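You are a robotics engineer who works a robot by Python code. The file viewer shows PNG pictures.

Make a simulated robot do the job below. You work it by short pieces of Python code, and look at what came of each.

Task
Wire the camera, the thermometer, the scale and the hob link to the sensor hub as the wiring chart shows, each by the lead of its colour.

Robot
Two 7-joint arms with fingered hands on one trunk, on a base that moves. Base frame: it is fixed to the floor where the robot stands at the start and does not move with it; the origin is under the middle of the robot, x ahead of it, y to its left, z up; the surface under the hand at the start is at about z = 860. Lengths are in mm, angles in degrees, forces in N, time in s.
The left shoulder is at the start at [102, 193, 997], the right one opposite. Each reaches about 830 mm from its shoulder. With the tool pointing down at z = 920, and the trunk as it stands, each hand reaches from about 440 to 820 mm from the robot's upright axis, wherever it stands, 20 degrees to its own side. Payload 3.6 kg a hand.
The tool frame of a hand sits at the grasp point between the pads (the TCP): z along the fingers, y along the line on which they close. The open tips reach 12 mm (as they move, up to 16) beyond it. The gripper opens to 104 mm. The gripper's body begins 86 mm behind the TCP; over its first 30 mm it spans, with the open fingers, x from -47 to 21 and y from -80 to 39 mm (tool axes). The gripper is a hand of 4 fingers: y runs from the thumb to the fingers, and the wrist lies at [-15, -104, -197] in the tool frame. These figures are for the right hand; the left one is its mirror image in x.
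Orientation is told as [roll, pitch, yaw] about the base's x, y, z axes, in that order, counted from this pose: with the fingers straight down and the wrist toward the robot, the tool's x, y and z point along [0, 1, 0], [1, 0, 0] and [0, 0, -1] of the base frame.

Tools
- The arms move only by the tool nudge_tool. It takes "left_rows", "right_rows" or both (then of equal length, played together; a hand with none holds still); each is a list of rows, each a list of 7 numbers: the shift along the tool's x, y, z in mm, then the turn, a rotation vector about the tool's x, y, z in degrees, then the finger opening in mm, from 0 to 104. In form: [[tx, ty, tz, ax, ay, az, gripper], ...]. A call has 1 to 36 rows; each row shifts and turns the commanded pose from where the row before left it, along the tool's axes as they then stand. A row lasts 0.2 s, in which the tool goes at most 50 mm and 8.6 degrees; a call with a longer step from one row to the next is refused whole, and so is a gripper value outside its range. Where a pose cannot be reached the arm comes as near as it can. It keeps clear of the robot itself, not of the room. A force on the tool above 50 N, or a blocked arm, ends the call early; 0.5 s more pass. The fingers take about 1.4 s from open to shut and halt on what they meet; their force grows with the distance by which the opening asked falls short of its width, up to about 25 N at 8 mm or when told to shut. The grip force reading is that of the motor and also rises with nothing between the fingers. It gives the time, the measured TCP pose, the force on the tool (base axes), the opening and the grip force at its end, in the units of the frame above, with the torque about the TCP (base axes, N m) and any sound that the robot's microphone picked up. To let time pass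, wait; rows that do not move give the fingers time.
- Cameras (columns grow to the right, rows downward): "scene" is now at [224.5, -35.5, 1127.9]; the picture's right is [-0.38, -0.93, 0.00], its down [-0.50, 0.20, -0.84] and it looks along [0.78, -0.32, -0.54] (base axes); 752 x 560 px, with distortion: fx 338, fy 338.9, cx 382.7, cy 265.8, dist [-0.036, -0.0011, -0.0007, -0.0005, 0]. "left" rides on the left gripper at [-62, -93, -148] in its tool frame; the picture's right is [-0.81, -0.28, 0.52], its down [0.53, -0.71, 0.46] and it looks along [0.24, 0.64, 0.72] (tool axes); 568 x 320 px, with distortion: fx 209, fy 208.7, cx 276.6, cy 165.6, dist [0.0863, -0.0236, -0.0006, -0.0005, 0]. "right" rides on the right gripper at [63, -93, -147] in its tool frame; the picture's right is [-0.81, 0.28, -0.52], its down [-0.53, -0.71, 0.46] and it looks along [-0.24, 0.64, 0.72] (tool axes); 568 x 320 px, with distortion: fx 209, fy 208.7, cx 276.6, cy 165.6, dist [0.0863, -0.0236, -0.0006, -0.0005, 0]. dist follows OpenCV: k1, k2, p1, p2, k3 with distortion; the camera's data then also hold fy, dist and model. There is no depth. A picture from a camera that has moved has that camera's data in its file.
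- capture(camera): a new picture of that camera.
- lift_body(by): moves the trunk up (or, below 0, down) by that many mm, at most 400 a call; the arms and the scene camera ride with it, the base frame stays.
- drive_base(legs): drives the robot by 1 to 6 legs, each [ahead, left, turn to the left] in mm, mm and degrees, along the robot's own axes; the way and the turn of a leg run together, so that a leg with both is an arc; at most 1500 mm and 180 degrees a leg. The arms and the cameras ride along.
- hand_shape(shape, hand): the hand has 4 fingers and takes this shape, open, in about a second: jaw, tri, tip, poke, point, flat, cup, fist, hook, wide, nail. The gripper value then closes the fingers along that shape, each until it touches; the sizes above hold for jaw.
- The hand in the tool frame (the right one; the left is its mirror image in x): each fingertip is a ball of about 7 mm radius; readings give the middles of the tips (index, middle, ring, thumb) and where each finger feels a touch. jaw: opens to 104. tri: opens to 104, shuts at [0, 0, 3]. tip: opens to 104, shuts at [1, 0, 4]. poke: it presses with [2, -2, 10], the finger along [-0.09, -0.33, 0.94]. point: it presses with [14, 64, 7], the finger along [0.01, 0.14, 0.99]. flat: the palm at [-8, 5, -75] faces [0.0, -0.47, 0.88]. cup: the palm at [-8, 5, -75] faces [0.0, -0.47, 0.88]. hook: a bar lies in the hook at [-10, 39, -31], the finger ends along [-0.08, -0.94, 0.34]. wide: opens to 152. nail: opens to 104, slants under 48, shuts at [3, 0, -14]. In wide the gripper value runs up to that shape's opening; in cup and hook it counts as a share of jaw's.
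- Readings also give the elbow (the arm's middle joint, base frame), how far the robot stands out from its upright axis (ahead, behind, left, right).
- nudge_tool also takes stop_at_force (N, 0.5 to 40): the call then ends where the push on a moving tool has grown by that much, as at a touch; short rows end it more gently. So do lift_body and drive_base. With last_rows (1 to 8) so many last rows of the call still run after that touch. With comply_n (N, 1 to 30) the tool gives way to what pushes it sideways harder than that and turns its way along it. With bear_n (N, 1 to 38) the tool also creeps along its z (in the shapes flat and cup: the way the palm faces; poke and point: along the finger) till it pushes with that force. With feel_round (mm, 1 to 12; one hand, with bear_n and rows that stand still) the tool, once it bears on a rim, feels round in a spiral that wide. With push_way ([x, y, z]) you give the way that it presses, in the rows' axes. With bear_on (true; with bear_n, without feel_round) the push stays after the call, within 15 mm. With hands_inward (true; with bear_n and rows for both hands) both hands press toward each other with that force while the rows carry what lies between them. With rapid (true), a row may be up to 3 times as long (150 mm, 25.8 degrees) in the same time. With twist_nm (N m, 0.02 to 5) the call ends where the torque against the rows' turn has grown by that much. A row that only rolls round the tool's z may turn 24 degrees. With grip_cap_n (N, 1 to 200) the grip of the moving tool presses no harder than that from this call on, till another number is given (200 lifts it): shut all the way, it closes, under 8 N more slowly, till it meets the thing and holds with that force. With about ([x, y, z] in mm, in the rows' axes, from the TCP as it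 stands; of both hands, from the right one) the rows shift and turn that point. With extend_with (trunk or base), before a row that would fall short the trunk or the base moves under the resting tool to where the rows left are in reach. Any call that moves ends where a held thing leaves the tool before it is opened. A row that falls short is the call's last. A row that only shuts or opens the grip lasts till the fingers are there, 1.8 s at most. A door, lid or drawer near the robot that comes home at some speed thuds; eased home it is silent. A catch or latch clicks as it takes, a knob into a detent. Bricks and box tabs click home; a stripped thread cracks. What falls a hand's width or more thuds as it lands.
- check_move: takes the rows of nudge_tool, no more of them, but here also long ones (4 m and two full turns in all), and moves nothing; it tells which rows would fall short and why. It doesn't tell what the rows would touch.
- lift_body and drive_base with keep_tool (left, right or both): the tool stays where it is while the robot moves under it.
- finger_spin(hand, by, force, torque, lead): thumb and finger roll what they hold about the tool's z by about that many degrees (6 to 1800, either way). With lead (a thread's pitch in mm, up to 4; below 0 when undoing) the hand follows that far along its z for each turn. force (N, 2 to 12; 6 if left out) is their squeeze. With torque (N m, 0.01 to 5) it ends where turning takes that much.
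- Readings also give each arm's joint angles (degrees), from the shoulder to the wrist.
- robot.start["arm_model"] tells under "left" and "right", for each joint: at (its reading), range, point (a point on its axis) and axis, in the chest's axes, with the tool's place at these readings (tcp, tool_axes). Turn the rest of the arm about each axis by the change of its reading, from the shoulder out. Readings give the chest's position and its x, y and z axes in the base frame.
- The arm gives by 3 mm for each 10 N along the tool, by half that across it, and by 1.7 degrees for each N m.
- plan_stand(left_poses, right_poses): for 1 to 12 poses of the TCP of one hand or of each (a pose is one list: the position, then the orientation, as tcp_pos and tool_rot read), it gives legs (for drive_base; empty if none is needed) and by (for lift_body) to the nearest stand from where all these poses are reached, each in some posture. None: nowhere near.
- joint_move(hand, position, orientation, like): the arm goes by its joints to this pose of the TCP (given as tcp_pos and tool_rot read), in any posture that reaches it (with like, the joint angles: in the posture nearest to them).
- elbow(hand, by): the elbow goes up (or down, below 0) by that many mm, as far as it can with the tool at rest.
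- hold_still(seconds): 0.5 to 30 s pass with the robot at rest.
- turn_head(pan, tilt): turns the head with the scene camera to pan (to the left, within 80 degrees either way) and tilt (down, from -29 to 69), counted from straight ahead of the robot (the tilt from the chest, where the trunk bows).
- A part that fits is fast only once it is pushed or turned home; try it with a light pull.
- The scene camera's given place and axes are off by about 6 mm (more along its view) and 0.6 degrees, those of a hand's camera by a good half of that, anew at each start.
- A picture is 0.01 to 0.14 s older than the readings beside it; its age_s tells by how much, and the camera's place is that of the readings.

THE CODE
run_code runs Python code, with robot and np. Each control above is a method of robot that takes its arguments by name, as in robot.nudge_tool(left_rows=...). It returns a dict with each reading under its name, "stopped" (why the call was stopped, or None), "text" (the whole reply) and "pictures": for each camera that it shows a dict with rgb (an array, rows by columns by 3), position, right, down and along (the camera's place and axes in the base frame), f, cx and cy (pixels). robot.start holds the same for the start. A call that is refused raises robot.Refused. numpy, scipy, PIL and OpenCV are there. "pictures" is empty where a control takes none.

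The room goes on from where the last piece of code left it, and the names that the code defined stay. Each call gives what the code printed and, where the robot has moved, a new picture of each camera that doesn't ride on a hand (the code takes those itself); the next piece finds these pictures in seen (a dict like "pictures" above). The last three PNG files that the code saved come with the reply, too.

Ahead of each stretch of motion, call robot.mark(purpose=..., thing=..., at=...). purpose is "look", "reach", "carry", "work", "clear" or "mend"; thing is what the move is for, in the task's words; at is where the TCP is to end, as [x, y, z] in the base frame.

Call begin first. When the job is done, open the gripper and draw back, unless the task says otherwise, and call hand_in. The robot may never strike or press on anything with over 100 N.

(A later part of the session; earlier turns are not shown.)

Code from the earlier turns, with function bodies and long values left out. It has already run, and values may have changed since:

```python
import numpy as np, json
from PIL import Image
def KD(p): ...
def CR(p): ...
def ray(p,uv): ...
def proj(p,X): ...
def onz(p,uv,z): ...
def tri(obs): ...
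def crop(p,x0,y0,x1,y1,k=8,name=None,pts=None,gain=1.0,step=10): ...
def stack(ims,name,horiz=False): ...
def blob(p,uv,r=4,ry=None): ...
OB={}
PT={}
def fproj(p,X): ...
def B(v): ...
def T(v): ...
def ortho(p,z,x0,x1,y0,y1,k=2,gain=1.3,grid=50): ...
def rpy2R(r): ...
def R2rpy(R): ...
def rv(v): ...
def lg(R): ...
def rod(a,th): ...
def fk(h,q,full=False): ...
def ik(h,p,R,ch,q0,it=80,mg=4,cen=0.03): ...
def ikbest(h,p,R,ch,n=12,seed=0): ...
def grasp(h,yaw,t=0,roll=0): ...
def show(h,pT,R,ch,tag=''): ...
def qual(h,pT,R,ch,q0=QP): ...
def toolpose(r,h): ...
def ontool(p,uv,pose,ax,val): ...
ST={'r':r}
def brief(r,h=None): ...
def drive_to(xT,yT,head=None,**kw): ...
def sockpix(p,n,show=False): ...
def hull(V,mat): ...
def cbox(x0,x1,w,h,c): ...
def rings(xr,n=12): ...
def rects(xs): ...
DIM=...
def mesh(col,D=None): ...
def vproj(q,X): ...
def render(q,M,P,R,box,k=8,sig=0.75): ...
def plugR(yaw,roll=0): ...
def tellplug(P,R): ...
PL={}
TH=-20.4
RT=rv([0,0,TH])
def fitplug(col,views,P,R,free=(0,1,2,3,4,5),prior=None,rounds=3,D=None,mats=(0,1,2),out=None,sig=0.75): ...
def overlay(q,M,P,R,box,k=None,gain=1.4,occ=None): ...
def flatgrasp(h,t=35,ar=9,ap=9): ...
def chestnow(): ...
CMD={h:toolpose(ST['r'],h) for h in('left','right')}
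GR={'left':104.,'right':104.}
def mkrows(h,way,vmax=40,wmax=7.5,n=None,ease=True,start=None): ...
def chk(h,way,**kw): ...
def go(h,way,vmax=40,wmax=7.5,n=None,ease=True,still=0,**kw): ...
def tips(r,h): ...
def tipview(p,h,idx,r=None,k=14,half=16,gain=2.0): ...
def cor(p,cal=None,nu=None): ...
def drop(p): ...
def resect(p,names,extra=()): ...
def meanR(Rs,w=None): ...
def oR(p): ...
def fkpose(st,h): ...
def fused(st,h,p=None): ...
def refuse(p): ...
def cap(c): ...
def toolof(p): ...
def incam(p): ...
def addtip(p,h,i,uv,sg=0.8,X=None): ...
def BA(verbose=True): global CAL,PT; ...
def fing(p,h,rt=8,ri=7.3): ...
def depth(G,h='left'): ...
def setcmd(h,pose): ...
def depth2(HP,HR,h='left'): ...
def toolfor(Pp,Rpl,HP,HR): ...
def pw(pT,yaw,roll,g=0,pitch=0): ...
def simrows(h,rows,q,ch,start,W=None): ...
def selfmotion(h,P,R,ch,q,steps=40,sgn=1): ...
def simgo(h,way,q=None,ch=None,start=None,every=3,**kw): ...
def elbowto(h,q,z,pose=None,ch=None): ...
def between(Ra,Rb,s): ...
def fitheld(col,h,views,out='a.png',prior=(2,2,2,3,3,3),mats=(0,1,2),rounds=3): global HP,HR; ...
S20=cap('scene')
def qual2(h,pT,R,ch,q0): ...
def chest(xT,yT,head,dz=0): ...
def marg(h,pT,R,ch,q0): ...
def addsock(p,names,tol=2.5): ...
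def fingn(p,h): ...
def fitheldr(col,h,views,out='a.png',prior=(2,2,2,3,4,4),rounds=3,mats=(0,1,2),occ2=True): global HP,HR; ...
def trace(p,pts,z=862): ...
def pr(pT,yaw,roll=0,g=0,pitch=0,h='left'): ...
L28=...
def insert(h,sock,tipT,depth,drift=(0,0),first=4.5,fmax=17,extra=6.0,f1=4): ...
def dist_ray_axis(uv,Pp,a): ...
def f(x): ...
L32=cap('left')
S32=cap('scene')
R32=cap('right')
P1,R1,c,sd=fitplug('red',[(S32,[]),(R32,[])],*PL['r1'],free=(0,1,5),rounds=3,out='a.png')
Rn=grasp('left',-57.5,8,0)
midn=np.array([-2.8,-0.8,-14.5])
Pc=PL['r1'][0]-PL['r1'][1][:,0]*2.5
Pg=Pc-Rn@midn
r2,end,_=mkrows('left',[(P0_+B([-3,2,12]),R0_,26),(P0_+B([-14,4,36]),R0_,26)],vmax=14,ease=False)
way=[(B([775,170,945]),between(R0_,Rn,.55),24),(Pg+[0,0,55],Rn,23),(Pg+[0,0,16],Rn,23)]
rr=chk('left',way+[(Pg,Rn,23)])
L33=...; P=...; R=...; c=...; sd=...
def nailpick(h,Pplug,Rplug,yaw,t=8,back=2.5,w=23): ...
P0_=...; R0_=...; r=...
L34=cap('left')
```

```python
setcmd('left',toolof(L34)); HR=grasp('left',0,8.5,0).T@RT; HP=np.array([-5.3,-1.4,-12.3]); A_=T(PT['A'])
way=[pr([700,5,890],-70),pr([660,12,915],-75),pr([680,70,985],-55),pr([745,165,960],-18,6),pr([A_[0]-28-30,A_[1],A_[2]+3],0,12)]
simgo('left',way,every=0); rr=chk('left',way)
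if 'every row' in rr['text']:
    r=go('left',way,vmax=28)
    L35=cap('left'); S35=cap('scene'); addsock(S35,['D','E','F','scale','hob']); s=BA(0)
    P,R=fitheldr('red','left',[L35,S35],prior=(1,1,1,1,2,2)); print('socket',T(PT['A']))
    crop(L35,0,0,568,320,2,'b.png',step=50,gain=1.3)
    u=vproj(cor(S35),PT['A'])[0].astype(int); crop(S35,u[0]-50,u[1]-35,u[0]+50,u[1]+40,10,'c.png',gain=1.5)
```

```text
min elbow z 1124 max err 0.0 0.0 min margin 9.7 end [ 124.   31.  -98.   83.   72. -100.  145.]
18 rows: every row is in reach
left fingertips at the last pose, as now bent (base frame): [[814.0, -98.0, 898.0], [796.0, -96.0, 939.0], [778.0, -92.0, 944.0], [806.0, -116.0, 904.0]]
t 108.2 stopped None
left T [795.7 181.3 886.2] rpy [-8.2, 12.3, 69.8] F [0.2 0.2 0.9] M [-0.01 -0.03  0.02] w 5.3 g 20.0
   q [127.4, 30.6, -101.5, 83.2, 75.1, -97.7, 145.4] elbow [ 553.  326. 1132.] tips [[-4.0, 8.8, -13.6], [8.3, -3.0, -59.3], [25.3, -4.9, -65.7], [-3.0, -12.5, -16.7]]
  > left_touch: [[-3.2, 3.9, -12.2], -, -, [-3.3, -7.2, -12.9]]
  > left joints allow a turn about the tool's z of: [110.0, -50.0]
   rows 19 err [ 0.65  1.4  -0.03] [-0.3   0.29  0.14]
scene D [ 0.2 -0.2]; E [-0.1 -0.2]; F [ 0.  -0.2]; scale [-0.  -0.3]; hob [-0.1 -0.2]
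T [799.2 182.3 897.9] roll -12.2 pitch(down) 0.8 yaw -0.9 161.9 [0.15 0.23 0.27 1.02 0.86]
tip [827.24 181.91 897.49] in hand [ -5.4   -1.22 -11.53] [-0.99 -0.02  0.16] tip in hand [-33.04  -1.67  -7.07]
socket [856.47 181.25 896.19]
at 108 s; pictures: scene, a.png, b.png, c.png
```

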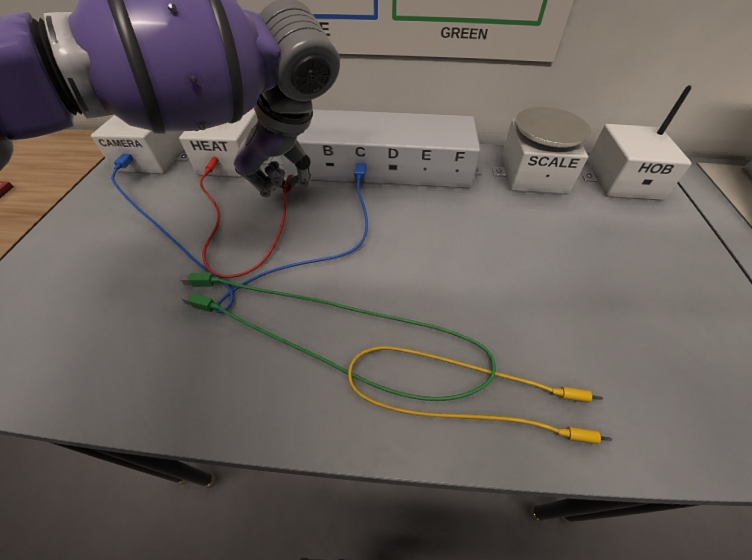

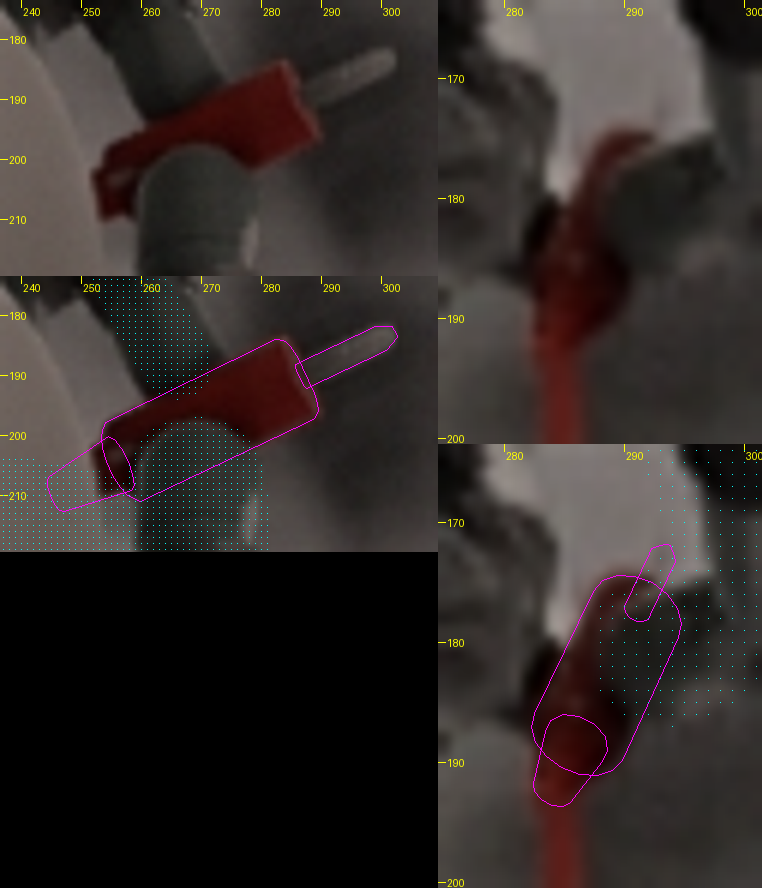

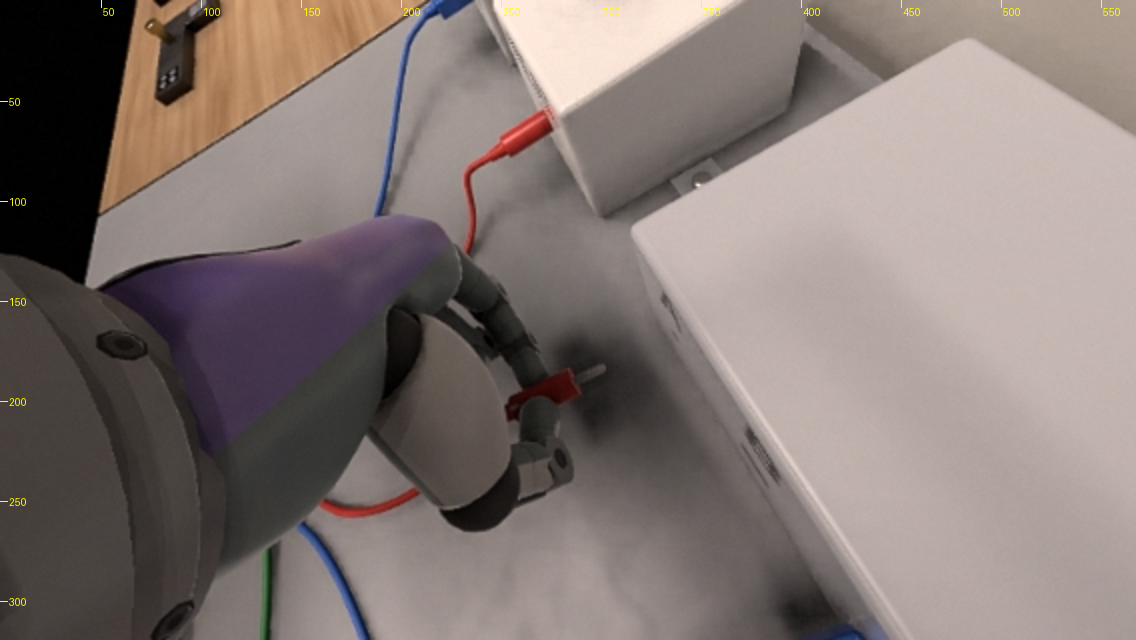

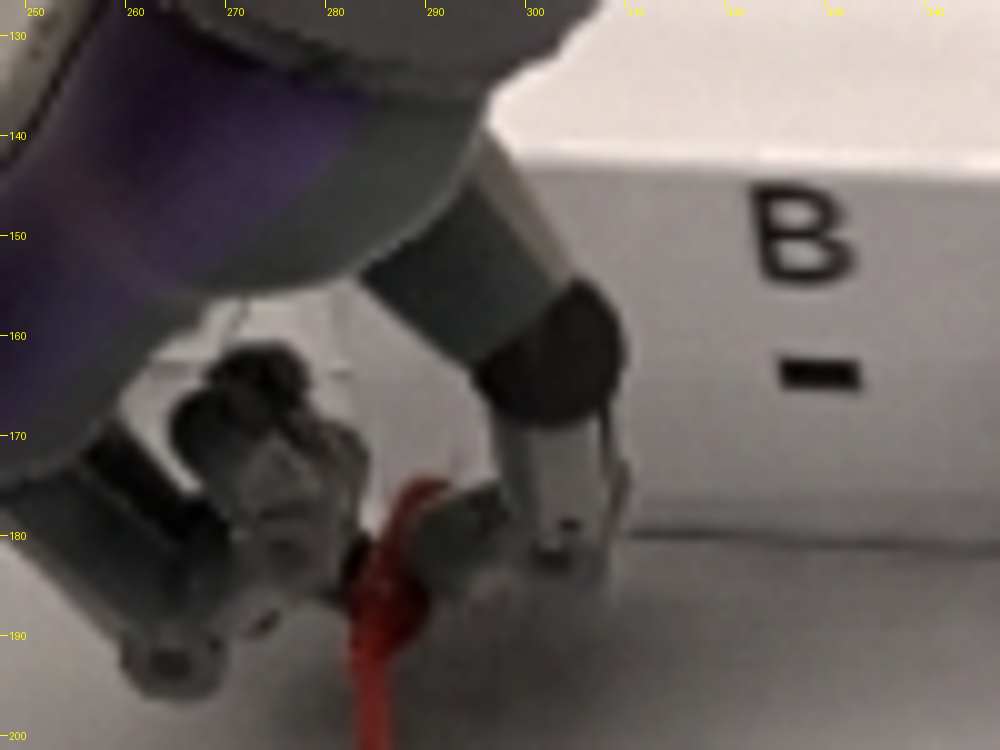

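```python
def insert(h,sock,tipT,depth,drift=(0,0),first=4.5,fmax=22,extra=9.0,f1=4,d0=8):
    S_=T(PT[sock]); d=S_-tipT; P0_,R0_=CMD[h]
    if d[0]>9: go(h,[(P0_+B([d[0]-4,d[1],d[2]]),R0_,0)],vmax=9,ease=False,grip_cap_n=25); way=[]
    else: way=[(P0_+B([max(d[0]-2,d[0]*.5),d[1],d[2]]),R0_,0)]
    r=go(h,way+[(P0_+B([d[0]+first,d[1],d[2]]),R0_,0)],vmax=1.8,ease=False,stop_at_force=f1,grip_cap_n=25)
    if r['stopped']: return r
    dr=np.array([0,*drift]); e=np.array([1.,0,0]); end=depth+extra
    return go(h,[(P0_+B(d+e*d0+.15*dr),R0_,0),(P0_+B(d+e*(d0+.68*(end-d0))+.9*dr),R0_,0),(P0_+B(d+e*end+dr),R0_,0)],vmax=2,ease=False,stop_at_force=fmax)
setcmd('left',toolof(L35)); tipT=T(P+R@[28,0,0]); Pstart=CMD['left'][0].copy()
robot.mark(purpose='work',thing='red plug into hub socket A',at=(Pstart+B([43,-.7,-1.3])).tolist())
r=insert('left','A',tipT,14,drift=(-2.6,-1.0))
L36=cap('left'); print('moved',T(L36['tool'][0]-Pstart),'needed',T(PT['A'])-tipT+[14,0,0])
crop(L36,230,140,350,240,8,'b.png',gain=2)
```

```text
t 109.2 stopped None
left T [821.4 181.2 886.2] rpy [-8.5, 12.0, 69.5] F [1.3 0.7 0.1] M [-0.03  0.02  0.03] w 5.0 g 24.6
   q [126.6, 27.2, -101.0, 74.9, 74.2, -96.3, 140.7] elbow [ 557.  306. 1130.] tips [[-3.6, 8.7, -13.4], [8.3, -2.2, -59.0], [24.9, -4.3, -66.2], [-3.0, -11.3, -16.7]]
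  > left_touch: [[-2.5, 3.6, -12.2], -, -, [-3.3, -6.5, -12.9]]
  > left joints allow a turn about the tool's z of: [110.0, -50.0]
   rows 3 err [0.59 0.87 1.78] [ 0.18 -0.35 -0.26]
t 110.6 stopped None
left T [828.2 180.  885.5] rpy [-8.5, 12.0, 69.6] F [-1.4  0.2 -2.2] M [ 0.05  0.04 -0.05] w 4.7 g 25.3
   q [126.2, 25.9, -100.9, 72.1, 74.0, -95.8, 139.2] elbow [ 563.  301. 1127.] tips [[-3.6, 8.7, -13.4], [8.3, -2.2, -59.0], [24.9, -4.3, -66.2], [-1.4, -11.2, -14.4]]
  > left_touch: [[-3.2, 5.1, -12.4], -, -, [-2.8, -6.9, -12.0]]
  > left joints allow a turn about the tool's z of: [110.0, -50.0]
   rows 5 err [-1.07 -0.32  1.08] [ 0.18 -0.35 -0.16]
t 112.8 stopped None
left T [842.2 179.7 885.3] rpy [-8.4, 11.9, 69.9] F [-15.6   4.4   0.2] M [-0.08 -0.19  0.14] w 4.8 g 25.0
   q [125.7, 22.8, -101.8, 65.6, 74.4, -94.3, 136.5] elbow [ 570.  284. 1129.] tips [[-3.6, 8.7, -13.4], [8.3, -2.2, -59.0], [24.9, -4.3, -66.2], [-0.7, -10.4, -15.8]]
  > left_touch: [[-2.5, 5.5, -11.6], -, -, [1.0, -6.3, -13.1]]
  > left joints allow a turn about the tool's z of: [110.0, -30.0]
  > heard: snap
   rows 10 err [-5.6   2.03  1.88] [ 0.28 -0.25  0.12]
moved [47.11 -1.72 -1.28] needed [43.24 -0.65 -1.3 ]
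at 113 s; pictures: scene, b.png
```

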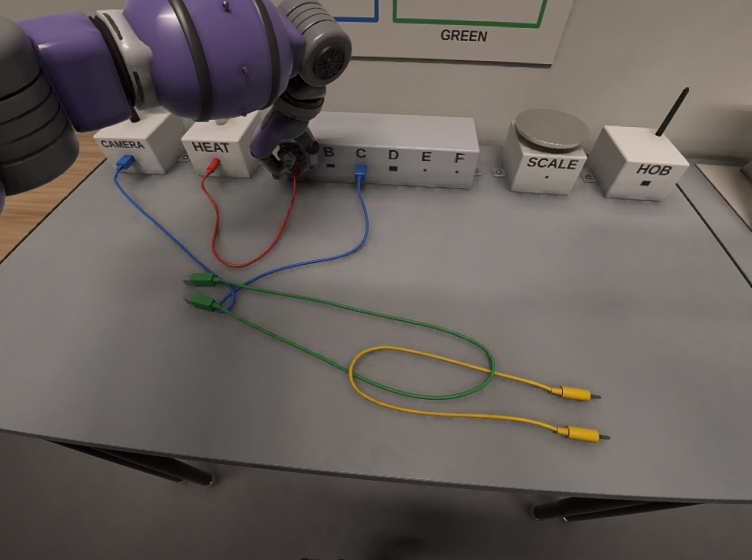

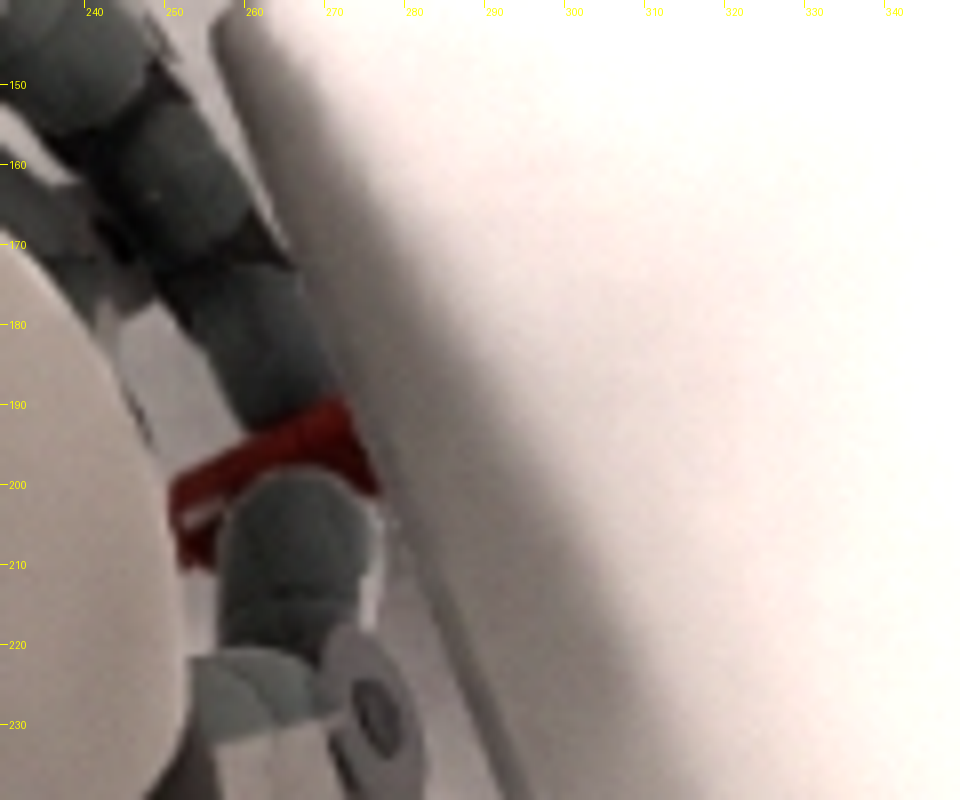

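```python
P0_,R0_=CMD['left']
r=go('left',[(P0_+B([-10,2.6,0.6]),R0_,0)],vmax=3.5,ease=False,still=2)
L37=cap('left'); S37=cap('scene'); addsock(S37,['B','D','E','F','scale','hob']); s=BA(0)
DIM['green']=dict(L=28,W=15.7,H=11.5,tl=12,tw=12,th=8)
for nm,uv,yw,f in(('g1',(201,279.5),84,'a.png'),('g2',(202,302),70,'b.png')):
    P,R,c,sd=fitplug('green',[(S37,[]),(S20,[]),(L28,[])][:1+(nm=='g2')*0],onz(cor(S37),uv,867.9),plugR(yw,90),free=(0,2,3,4),out=f,rounds=4); PL[nm]=(P,R); print(nm,tellplug(P,R),c,sd)
ortho(S37,864,540,700,160,330,7,1.4,20).save('c.png')
```

```text
t 113.9 stopped None
left T [838.9 179.6 884.6] rpy [-8.7, 12.1, 69.5] F [ 4.  -0.2 -0.5] M [-0.02  0.08  0.03] w 4.6 g 24.8
   q [125.9, 24.1, -101.5, 68.2, 74.1, -94.4, 137.5] elbow [ 564.  291. 1131.] tips [[-3.6, 8.7, -13.4], [8.3, -2.2, -59.0], [24.9, -4.3, -66.2], [-2.0, -10.9, -15.6]]
  > left_mean force: [3.96, -0.12, -0.3]
  > left_touch: [[-2.1, 4.6, -10.8], -, -, [-2.2, -5.3, -13.4]]
  > right_mean force: [0.45, 0.35, 0.02]
  > left joints allow a turn about the tool's z of: [110.0, -40.0]
   rows 5 err [ 1.14 -0.71  0.58] [ 0.08 -0.54 -0.21]
scene B [1.2 0.2]; D [ 0.1 -0.2]; E [ 0.  -0.3]; F [ 0.1 -0.2]; scale [-0.  -0.3]; hob [ 0.  -0.3]
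g1 T [627.6 259.2 867.9] roll 89.4 pitch(down) 0.1 yaw 95.6 103.3 [0.17 0.13 1.53 0.54]
g2 T [592.9 243.7 867.9] roll 87.5 pitch(down) 0.3 yaw 79.5 73.9 [0.18 0.1  1.23 0.45]
at 114 s; pictures: scene, a.png, b.png, c.png
```

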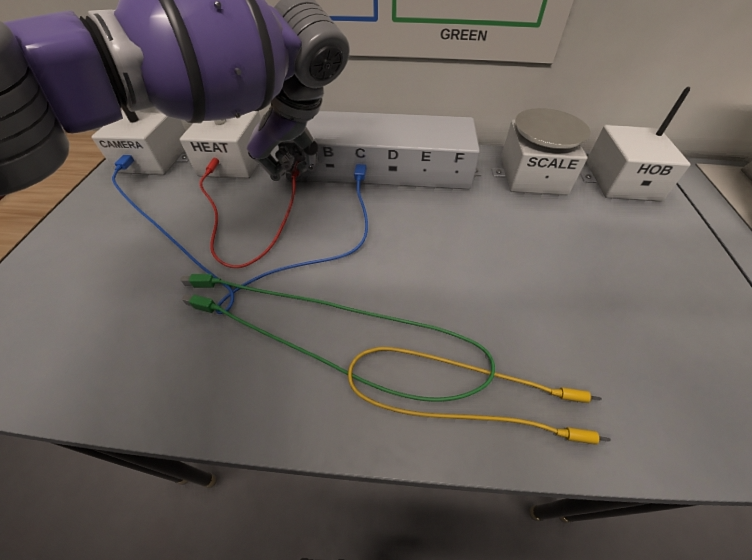

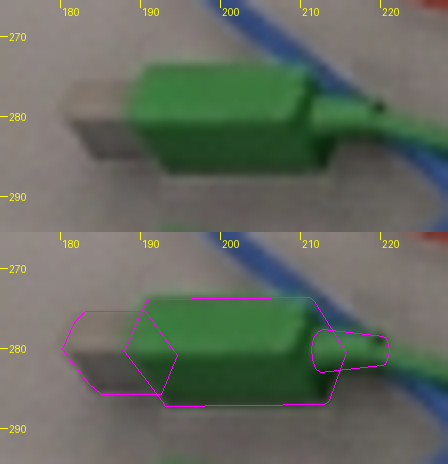

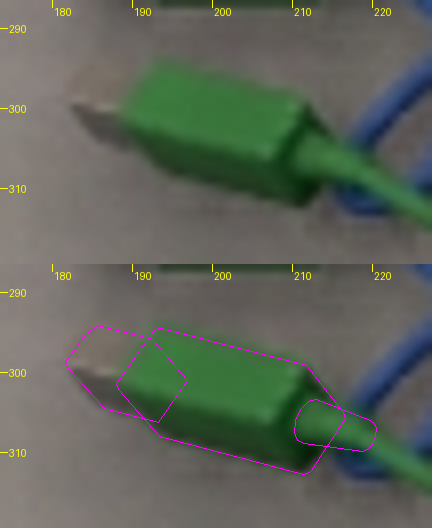

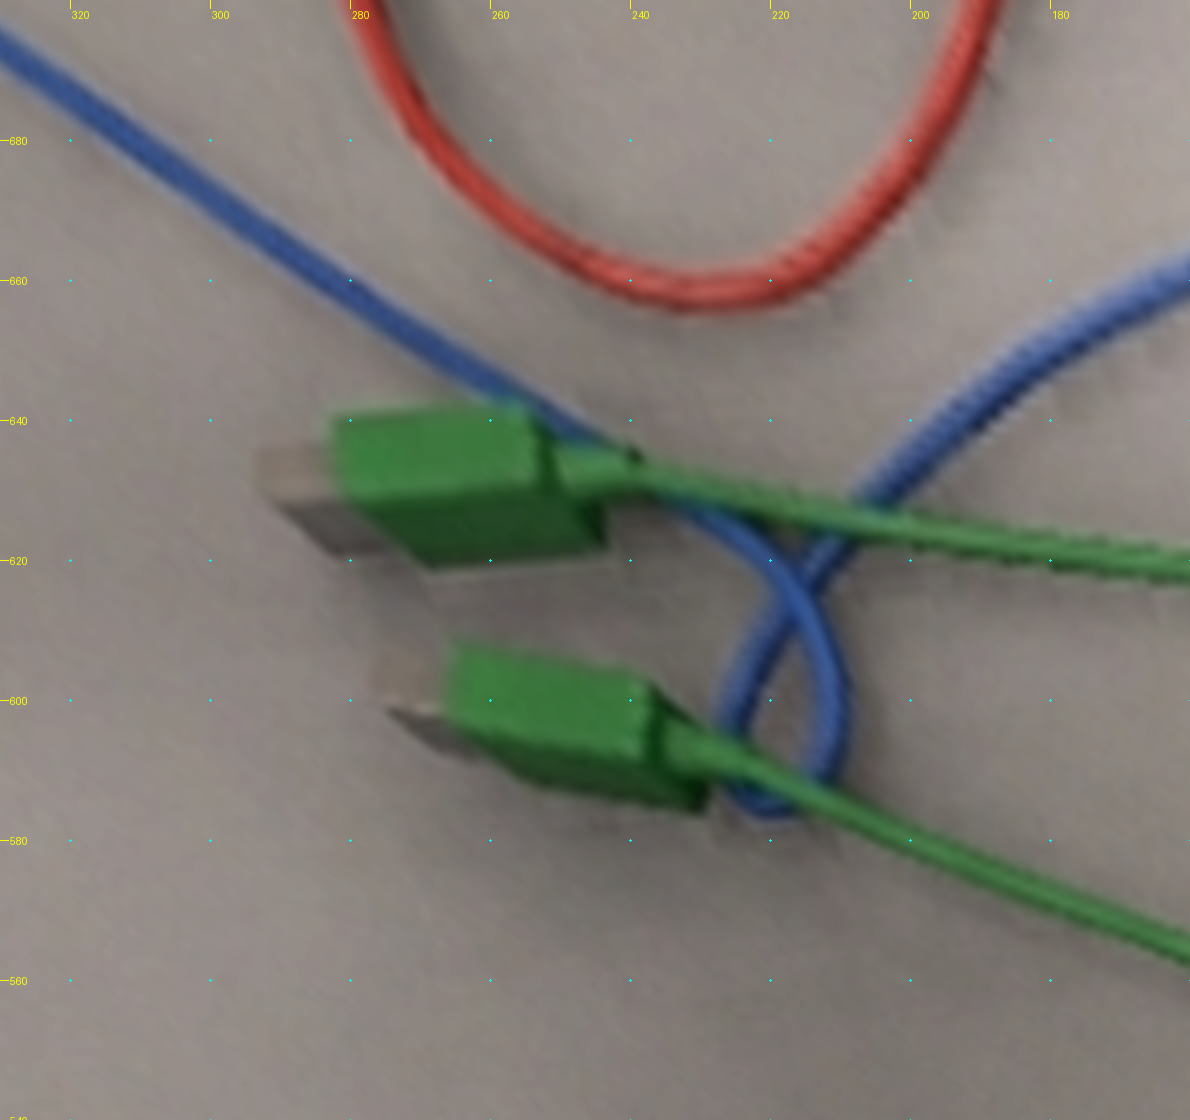

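```python
drop_=[o for o in OB['B'] if o[0] is S37]; OB['B']=[o for o in OB['B'] if o[0] is not S37]; s=BA(0)
Gr=flatgrasp('right',43,3,17); midr=np.array([1.0,-1.0,3.4])
Rp=plugR(79.5,-90); Rg=Rp@Gr; print(RT.T@Rg)
Pg=B([592.9,243.7,872.1])-Rg@midr
Grr=flatgrasp('right',43,3,9); HPr=np.array([0,0.5,6.]); HRr=Grr.T
def pwr(pT,yaw,roll,g=0,pitch=0): return (*toolfor(B(pT),RT@rv([0,0,yaw])@rv([0,pitch,0])@rv([-roll,0,0]),HPr,HRr),g)
D_=T(PT['D']); q0=np.array(r['right_joint angles']); print(q0,r['chest position'],r['trunk travel left (down, up)'])
for d,y in[(190,130),(190,200),(150,130),(150,200),(150,260),(110,200)]:
    ch=chest(d,y,TH,116); x,Rx=fk('right',q0); st=(ch[0]+ch[1]@x,ch[1]@Rx); print('stand',d,y,T(st[0]).round())
    q=simgo('right',[(B([600,130,1000]),between(st[1],Rg,.75)),(Pg+[0,0,30],Rg),(Pg,Rg)],q0,ch,st,every=0)
    q=simgo('right',[pwr([597,243,895],79,90),pwr([660,190,925],55,60),pwr([755,70,930],20,20),pwr([D_[0]-45,D_[1],D_[2]+6],0,0),pwr([D_[0]-14,D_[1],D_[2]],0,0)],q,ch,(Pg,Rg),every=0)
```

```text
[[ 0.31  0.89  0.35]
 [ 0.67 -0.46  0.59]
 [ 0.68  0.05 -0.73]]
[ 43.2 113.8  30.   92.5 111.5 -91.4  14. ] [236.6, -91.1, 1125.0] [-347.0, 189.0]
stand 190 130 [ 574. -283. 1244.]
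  min elbow z 1073 max err 68.8 14.6 min margin 1.0 end [-65. 146.  71. 138.  12. -73. 156.]
  min elbow z 1074 max err 426.2 51.5 min margin 1.0 end [-46. 137.  55.  89. 121. -21. 160.]
stand 190 200 [ 574. -213. 1244.]
  min elbow z 1071 max err 38.3 9.5 min margin 1.0 end [-65. 146.  68. 143.  10. -86. 158.]
  min elbow z 1072 max err 13.3 2.7 min margin 1.0 end [-65. 125.  85.  86. 110. -38. 154.]
stand 150 130 [ 534. -283. 1244.]
  min elbow z 1074 max err 474.7 74.3 min margin 1.0 end [-65. 146.  73. 133.  14. -69. 153.]
  min elbow z 1075 max err 585.3 70.3 min margin 1.0 end [-65. 138.  85.  77. 106. -37. 160.]
stand 150 200 [ 534. -213. 1244.]
  min elbow z 1073 max err 52.6 6.3 min margin 1.0 end [-65. 145.  71. 137.  12. -80. 155.]
  min elbow z 1074 max err 9.2 2.6 min margin 1.0 end [-64. 132.  84.  73. 117. -41. 145.]
stand 150 260 [ 534. -153. 1244.]
  min elbow z 1132 max err 15.3 3.2 min margin 1.4 end [-51. 146.  54. 141.  11. -81. 169.]
  min elbow z 1106 max err 0.0 0.0 min margin 2.4 end [-58. 130.  73.  66. 136. -42. 129.]
stand 110 200 [ 494. -213. 1244.]
  min elbow z 1074 max err 103.7 11.3 min margin 1.0 end [-65. 145.  73. 130.  14. -75. 152.]
  min elbow z 1075 max err 6.3 1.7 min margin 1.0 end [-65. 141.  85.  56. 124. -45. 136.]
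at 114 s; pictures: none, as the robot has not moved
```

```python
QG=np.array([125,10,-85,120,35,-90,150.])
for d,y in[(190,130),(190,200),(150,130),(150,200),(150,260),(170,170),(130,160)]:
    ch=chest(d,y,TH,116); q,ep,er,pts=ik('right',Pg,Rg,ch,QG,cen=0); q=elbowto('right',q,1060,(Pg,Rg),ch); print('stand',d,y,q.round(),round(ep,1),T(ik('right',Pg,Rg,ch,q,cen=0)[3][3]).round())
    q=simgo('right',[pwr([597,243,895],79,90),pwr([660,190,925],55,60),pwr([755,70,930],20,20),pwr([D_[0]-45,D_[1],D_[2]+6],0,0),pwr([D_[0]-14,D_[1],D_[2]],0,0)],q,ch,(Pg,Rg),every=0)
```

```text
stand 190 130 [ 115.    9. -110.  131.   18. -101.  166.] 0.0 [ 563.  -85. 1065.]
  min elbow z 937 max err 0.0 0.0 min margin 1.7 end [ 77.  34. -33.  89.  67. -70. 164.]
stand 190 200 [ 115.   24. -112.  141.   12.  -98.  163.] 21.8 [ 546.  -92. 1059.]
  min elbow z 1064 max err 3.7 0.3 min margin 1.4 end [106.  55. -83.  86. 103. -43. 156.]
stand 150 130 [ 112.   13. -106.  125.   17.  -94.  158.] 0.0 [ 519. -106. 1055.]
  min elbow z 1023 max err 0.0 0.0 min margin 1.4 end [ 98.  40. -66.  77.  88. -51. 162.]
stand 150 200 [ 112.   28. -107.  135.   12.  -91.  156.] 0.0 [ 498. -112. 1057.]
  min elbow z 1051 max err 0.0 0.0 min margin 7.3 end [104.  47. -76.  73. 104. -48. 149.]
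stand 150 260 [ 111.   42. -107.  141.    8.  -84.  152.] 3.8 [ 460. -118. 1058.]
  min elbow z 1068 max err 0.0 0.0 min margin 2.4 end [109.  51. -84.  66. 117. -49. 136.]
stand 170 170 [ 112.   20. -108.  134.   14.  -97.  159.] 0.0 [ 531. -102. 1054.]
  min elbow z 1040 max err 0.0 0.0 min margin 5.2 end [101.  48. -73.  82.  95. -48. 159.]
stand 130 160 [ 112.   20. -105.  126.   16.  -89.  155.] 0.0 [ 491. -114. 1058.]
  min elbow z 1036 max err 0.0 0.0 min margin 10.2 end [102.  39. -70.  68.  96. -51. 153.]
at 114 s; pictures: none, as the robot has not moved
```

```python
setcmd('left',L37['tool']); P0_,R0_=CMD['left']; P0_=P0_+B([-2,0,0]); setcmd('left',(P0_,R0_))
Ppark=B([720,260,1010]); Rpark=grasp('left',-50,10,0)
robot.mark(purpose='clear',thing='red plug in hub socket A',at=Ppark.tolist())
GR['left']=26; r2,end,_=mkrows('left',[(P0_+B([-3,2,12]),R0_,26),(P0_+B([-14,4,36]),R0_,26)],vmax=14,ease=False)
r3,end,g=mkrows('left',[(Ppark,Rpark,24)],start=end)
o=simrows('left',r2+r3,np.array(r['left_joint angles']),chestnow(),CMD['left']); print(o[-1][0].round(),o[-1][1:3])
r=robot.nudge_tool(left_rows=[[0,0,0,0,0,0,26]]+r2+r3); CMD['left']=end; GR['left']=g; brief(r,'left')
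robot.mark(purpose='reach',thing='green lead (hub end)',at=Pg.tolist())
r=drive_to(135,170)
r=robot.hand_shape(shape='tip',hand='right'); GR['right']=104; brief(r)
S38=cap('scene'); addsock(S38,['B','D','E','F','scale','hob']); s=BA(0)
P,R,c,sd=fitplug('green',[(S38,[]),(S37,[])],*PL['g2'],out='a.png',rounds=3); PL['g2']=(P,R); print('g2',tellplug(P,R),c,sd)
Ppre=Pg+B([0,-15,95]); ch=chestnow()
q,ep,er,pts=ik('right',Ppre,Rg,ch,QG,cen=0); q1=elbowto('right',q,1130,(Ppre,Rg),ch); print(q1.round())
q0=np.array(r['right_joint angles'])
for s_ in np.linspace(0,1,9):
    x,Rx,pts,_=fk('right',q0+(q1-q0)*s_,True); print(round(s_,2),T(ch[0]+ch[1]@x).round(),'wrist',T(ch[0]+ch[1]@pts[6]).round(),'elbow',T(ch[0]+ch[1]@pts[3]).round())
print('head',T(S38['position']))
```

```text
[ 145.   63. -101.  120.   66.  -89.   99.] (np.float64(9.845568954283847e-14), np.float64(2.348179385835922e-14))
t 118.3 stopped None
left T [ 720.5  260.4 1011.2] rpy [-9.5, -0.1, 19.3] F [ 0.2 -0.5  0.3] M [ 0.   -0.01  0.01] w 24.9 g 0.0
   q [144.6, 62.4, -100.1, 119.4, 66.4, -89.2, 98.5] elbow [ 429.  455. 1177.] tips [[-2.0, 19.9, -13.6], [7.9, -4.2, -47.5], [24.4, -6.7, -56.4], [-1.6, -20.6, -14.7]]
  > left joints allow a turn about the tool's z of: [230.0, -100.0]
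base T [133.6 170.6   0. ] -20.2 stopped None
t 121.7 stopped None
left T [ 663.8  433.2 1011.3] rpy [-9.6, 0.0, 19.4] F [-0.4 -0.6  0. ] M [ 0.01 -0.01  0.01] w 24.9 g 0.0
   q [144.5, 62.3, -100.1, 119.3, 66.4, -89.3, 98.6] elbow [ 370.  626. 1178.] tips [[-2.2, 19.9, -13.9], [7.9, -4.2, -47.5], [24.4, -6.7, -56.4], [-1.6, -20.6, -14.7]]
right T [ 532.3 -243.2 1243.2] rpy [0.0, 0.3, -20.3] F [ 0.1  0.4 -0.3] M [0.02 0.04 0.03] w 98.9 g 0.1
   q [43.2, 113.6, 29.8, 92.9, 111.3, -91.4, 14.2] elbow [ 209. -305. 1256.] tips [[-0.4, 57.9, 2.9], [-9.1, -3.0, -45.2], [-25.5, -7.4, -50.4], [0.1, -60.0, 1.5]]
scene B [ 0.1 -0.1]; D [ 0.1 -0.1]; E [ 0.2 -0. ]; F [ 0.2 -0. ]; scale [ 0.2 -0.1]; hob [ 0.2 -0.1]
g2 T [592.4 244.1 868.1] roll 89.5 pitch(down) 0.4 yaw 80.1 206.3 [0.21 0.32 0.21 0.89 0.48 0.74]
[124.  25. -97. 137.  32. -95. 154.]
0.0 [ 532. -244. 1245.] wrist [ 462. -259. 1398.] elbow [ 210. -303. 1258.]
0.12 [ 542. -277. 1159.] wrist [ 478. -299. 1314.] elbow [ 212. -326. 1197.]
0.25 [ 567. -264. 1075.] wrist [ 509. -295. 1232.] elbow [ 234. -335. 1138.]
0.38 [ 602. -211. 1009.] wrist [ 546. -247. 1165.] elbow [ 275. -329. 1090.]
0.5 [ 635. -129.  968.] wrist [ 575. -166. 1123.] elbow [ 327. -309. 1059.]
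0.62 [656. -31. 953.] wrist [ 584.  -68. 1102.] elbow [ 384. -277. 1048.]
0.75 [656.  69. 956.] wrist [ 566.   29. 1094.] elbow [ 437. -234. 1058.]
0.88 [633. 158. 965.] wrist [ 524.  108. 1085.] elbow [ 480. -183. 1085.]
1.0 [592. 226. 969.] wrist [ 471.  158. 1067.] elbow [ 508. -128. 1125.]
head [ 321.87  176.78 1224.5 ]
at 122 s; pictures: scene, a.png
```

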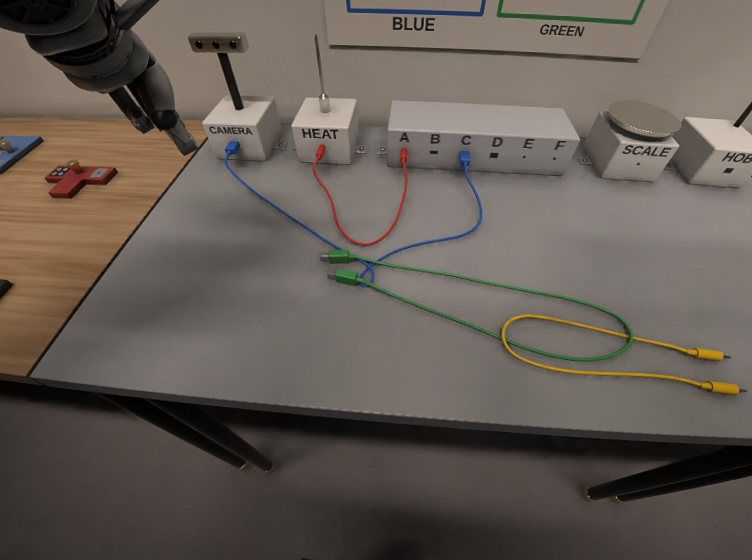

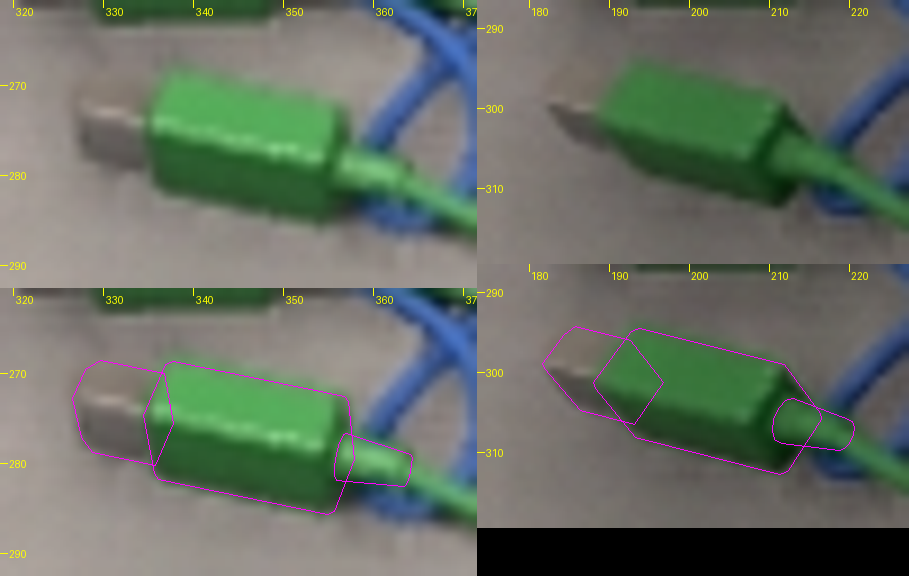

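```python
r=robot.joint_move(hand='right',position=Ppre.tolist(),orientation=R2rpy(Rg).tolist(),like=q1.tolist()); brief(r,'right'); CMD['right']=(Ppre,Rg)
Rp=plugR(80,-90); Rg=Rp@Gr; Pg=B([592.5,244,872.1])-Rg@midr
rr=chk('right',[(Pg+B([0,-2,20]),Rg,20),(Pg,Rg,20)])
if 'every row' in rr['text']:
    r=go('right',[(Pg+B([0,-2,20]),Rg,20)],vmax=13)
    R39=cap('right'); L39=cap('left'); S39=cap('scene')
    crop(R39,0,0,568,320,2,'a.png',step=50,gain=1.4); crop(L39,0,0,568,320,2,'b.png',step=50,gain=1.3)
    crop(R39,230,160,340,260,9,'c.png',gain=1.6,pts=vproj(cor(R39),tips(r,'right')))
```

```text
t 125.3 stopped None
right T [591.8 226.1 969.5] rpy [43.0, -2.9, -47.8] F [ 0.2 -0.2  0. ] M [-0.    0.01 -0.01] w 98.9 g 0.1
   q [118.8, 25.4, -91.6, 137.3, 30.0, -97.3, 149.7] elbow [ 506. -128. 1099.] tips [[0.0, 57.8, 2.2], [-9.3, -4.3, -47.0], [-24.9, -6.4, -55.3], [0.3, -60.3, 2.4]]
3 rows: every row is in reach
right fingertips at the last pose, as now bent (base frame): [[679.0, -22.0, 876.0], [607.0, -3.0, 902.0], [592.0, -12.0, 897.0], [599.0, 64.0, 869.0]]
t 127.4 stopped None
right T [592.  239.5 894.3] rpy [42.9, -2.8, -47.3] F [-0.5  0.5 -0.4] M [-0.02  0.   -0.02] w 24.3 g 2.1
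   q [110.9, 22.7, -101.2, 132.4, 16.4, -93.8, 152.8] elbow [ 506. -117. 1057.] tips [[0.8, 11.9, 2.2], [-8.9, -4.8, -47.9], [-24.5, -6.9, -56.2], [1.2, -14.8, 2.2]]
  > right joints allow a turn about the tool's z of: [50.0, -110.0]
   rows 8 err [0.04 0.59 0.35] [0.   0.22 0.09]
at 127 s; pictures: scene, a.png, b.png, c.png
```

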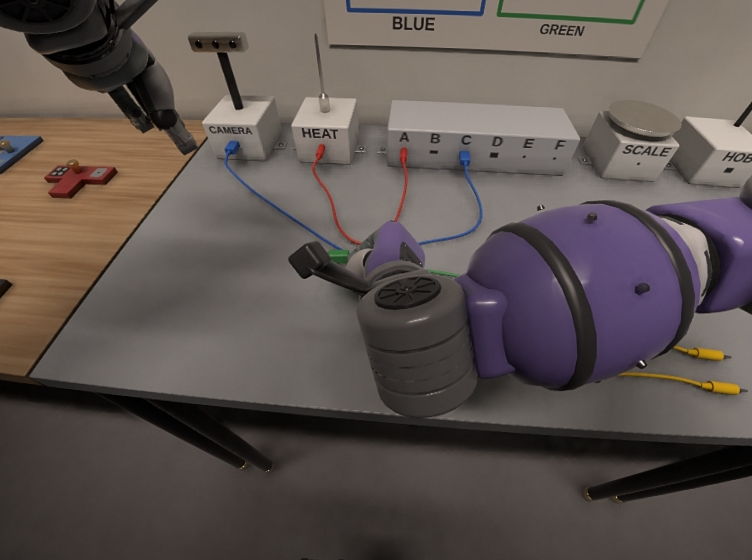

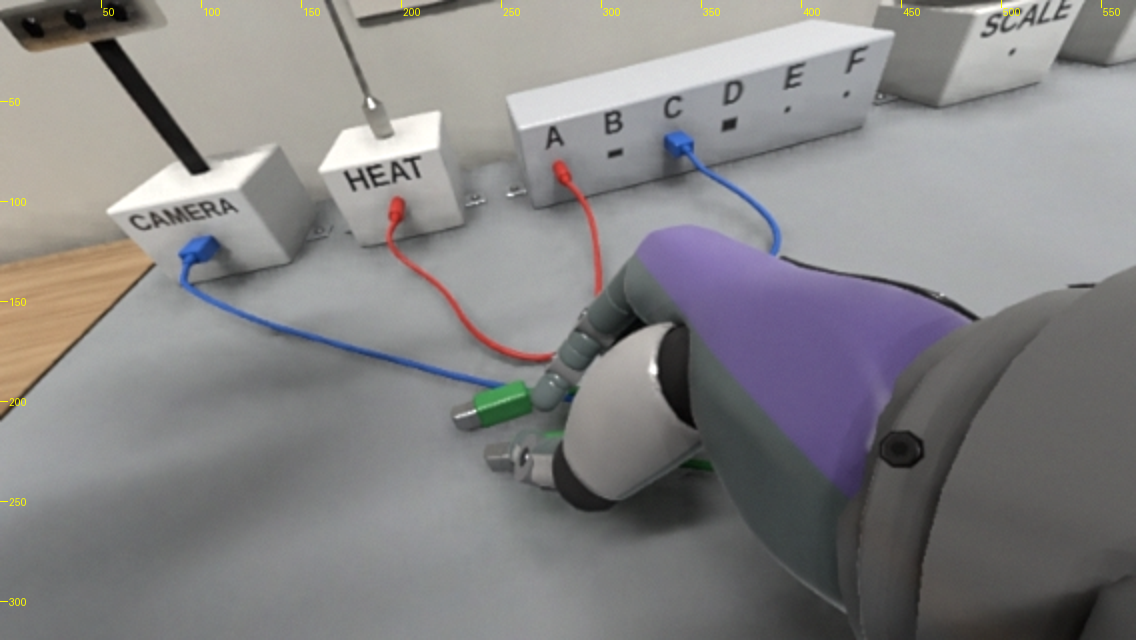

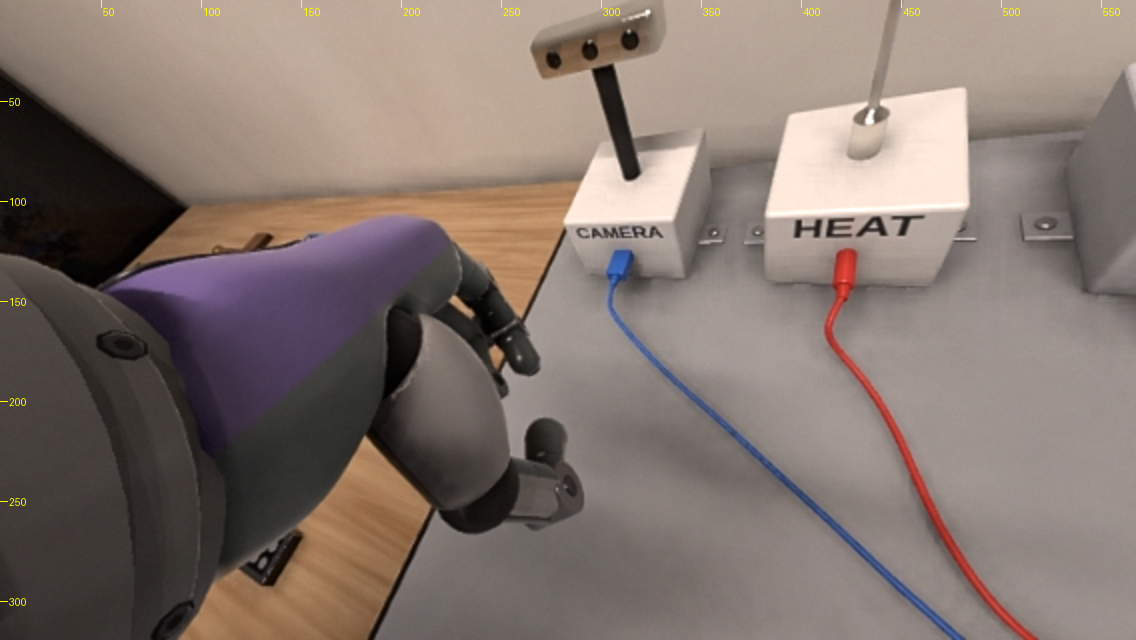

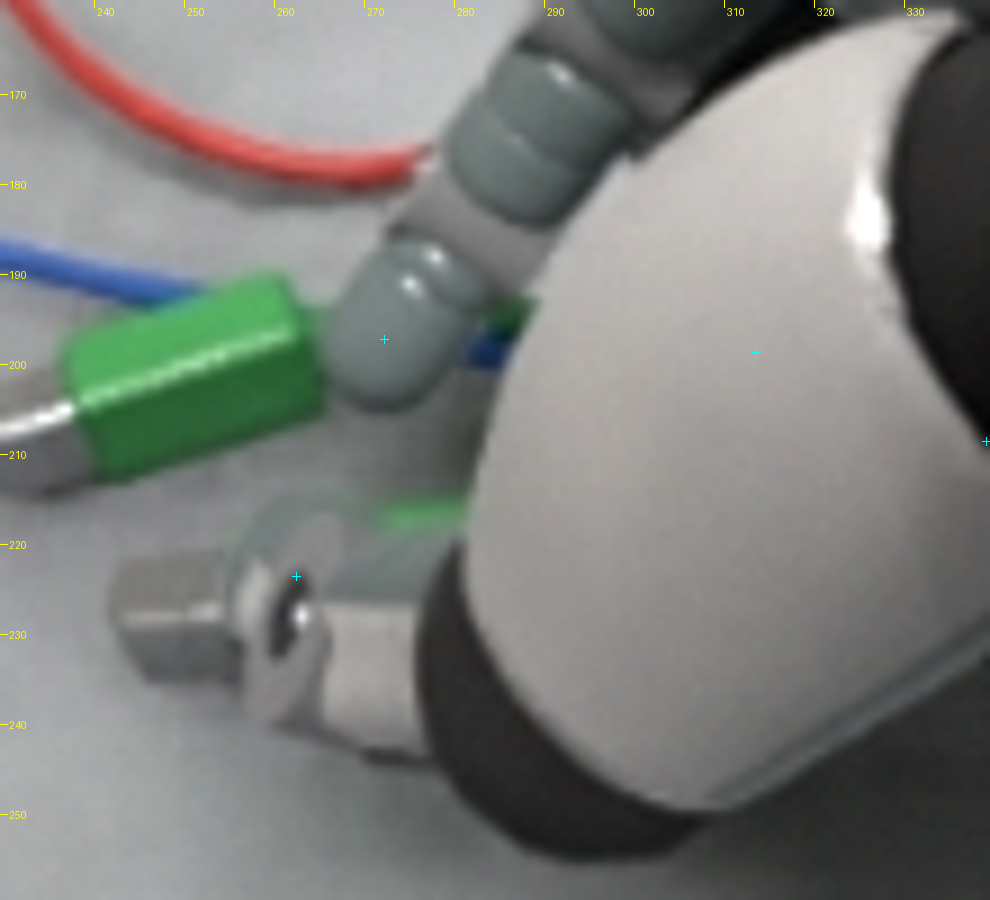

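```python
import inspect
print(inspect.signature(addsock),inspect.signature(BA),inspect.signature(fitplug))
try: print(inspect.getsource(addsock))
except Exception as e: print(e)
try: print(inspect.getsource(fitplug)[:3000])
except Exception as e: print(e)
Image.fromarray(R39['rgb']).resize((1136,640),Image.BICUBIC).save('a.png')
Image.fromarray(S39['rgb']).resize((1128,840),Image.BICUBIC).save('b.png')
print(tellplug(*PL['g2']), T(Pg))
```

```text
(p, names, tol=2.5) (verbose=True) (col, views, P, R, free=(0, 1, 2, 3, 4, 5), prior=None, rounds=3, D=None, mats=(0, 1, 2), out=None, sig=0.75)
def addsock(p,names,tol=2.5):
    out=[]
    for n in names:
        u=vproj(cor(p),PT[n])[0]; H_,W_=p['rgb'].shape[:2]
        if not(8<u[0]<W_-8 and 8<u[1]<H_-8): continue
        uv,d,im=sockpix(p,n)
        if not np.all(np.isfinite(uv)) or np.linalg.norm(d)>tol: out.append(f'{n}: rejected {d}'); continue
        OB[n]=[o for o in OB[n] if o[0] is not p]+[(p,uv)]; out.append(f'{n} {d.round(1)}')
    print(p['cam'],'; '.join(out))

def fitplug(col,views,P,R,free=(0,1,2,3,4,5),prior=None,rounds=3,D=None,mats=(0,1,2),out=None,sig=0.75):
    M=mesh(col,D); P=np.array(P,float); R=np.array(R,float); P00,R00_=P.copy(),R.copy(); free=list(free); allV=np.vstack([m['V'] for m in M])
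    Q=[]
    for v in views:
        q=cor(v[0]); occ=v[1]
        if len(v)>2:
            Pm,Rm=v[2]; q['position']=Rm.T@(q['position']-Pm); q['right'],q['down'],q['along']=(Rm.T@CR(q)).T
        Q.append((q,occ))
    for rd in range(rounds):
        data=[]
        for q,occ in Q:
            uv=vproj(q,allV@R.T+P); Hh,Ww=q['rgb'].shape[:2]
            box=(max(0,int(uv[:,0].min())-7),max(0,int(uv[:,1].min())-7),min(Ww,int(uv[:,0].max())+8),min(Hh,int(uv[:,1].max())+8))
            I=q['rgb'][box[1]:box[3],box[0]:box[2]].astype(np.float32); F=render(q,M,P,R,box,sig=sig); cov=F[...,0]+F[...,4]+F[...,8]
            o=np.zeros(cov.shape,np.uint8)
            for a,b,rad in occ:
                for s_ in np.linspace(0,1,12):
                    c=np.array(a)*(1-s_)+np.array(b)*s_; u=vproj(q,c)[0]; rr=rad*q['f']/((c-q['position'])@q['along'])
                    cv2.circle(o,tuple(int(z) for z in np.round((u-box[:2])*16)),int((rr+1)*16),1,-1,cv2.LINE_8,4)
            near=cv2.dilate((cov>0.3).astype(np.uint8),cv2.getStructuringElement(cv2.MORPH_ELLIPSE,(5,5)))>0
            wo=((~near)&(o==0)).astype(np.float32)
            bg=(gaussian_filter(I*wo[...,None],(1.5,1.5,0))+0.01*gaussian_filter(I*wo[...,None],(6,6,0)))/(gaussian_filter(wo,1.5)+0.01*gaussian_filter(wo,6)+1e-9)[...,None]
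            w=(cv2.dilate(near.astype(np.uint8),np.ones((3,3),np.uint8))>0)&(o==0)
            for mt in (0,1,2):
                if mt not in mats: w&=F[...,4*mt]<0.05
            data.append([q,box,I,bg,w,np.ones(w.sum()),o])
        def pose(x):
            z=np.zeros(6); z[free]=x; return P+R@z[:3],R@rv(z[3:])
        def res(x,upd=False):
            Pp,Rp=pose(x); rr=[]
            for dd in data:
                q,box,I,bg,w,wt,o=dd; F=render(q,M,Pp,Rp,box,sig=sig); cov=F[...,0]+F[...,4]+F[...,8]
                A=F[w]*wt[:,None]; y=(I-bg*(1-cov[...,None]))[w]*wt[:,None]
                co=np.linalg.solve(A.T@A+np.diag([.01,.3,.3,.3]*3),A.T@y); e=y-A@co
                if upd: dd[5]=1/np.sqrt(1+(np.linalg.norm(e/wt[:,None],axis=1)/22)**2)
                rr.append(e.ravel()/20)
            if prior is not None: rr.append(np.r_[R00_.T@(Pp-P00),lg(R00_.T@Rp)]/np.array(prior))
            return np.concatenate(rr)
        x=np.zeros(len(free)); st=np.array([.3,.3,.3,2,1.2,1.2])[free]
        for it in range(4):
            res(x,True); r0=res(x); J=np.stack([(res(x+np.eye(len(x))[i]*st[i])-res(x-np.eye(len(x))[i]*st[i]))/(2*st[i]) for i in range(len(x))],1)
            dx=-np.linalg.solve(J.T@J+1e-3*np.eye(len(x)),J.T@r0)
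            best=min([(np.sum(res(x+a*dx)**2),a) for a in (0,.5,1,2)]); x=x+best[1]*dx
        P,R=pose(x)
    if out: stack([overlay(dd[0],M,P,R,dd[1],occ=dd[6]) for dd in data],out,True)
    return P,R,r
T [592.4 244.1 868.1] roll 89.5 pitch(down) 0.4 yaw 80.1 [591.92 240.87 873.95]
at 127 s; pictures: a.png, b.png
```

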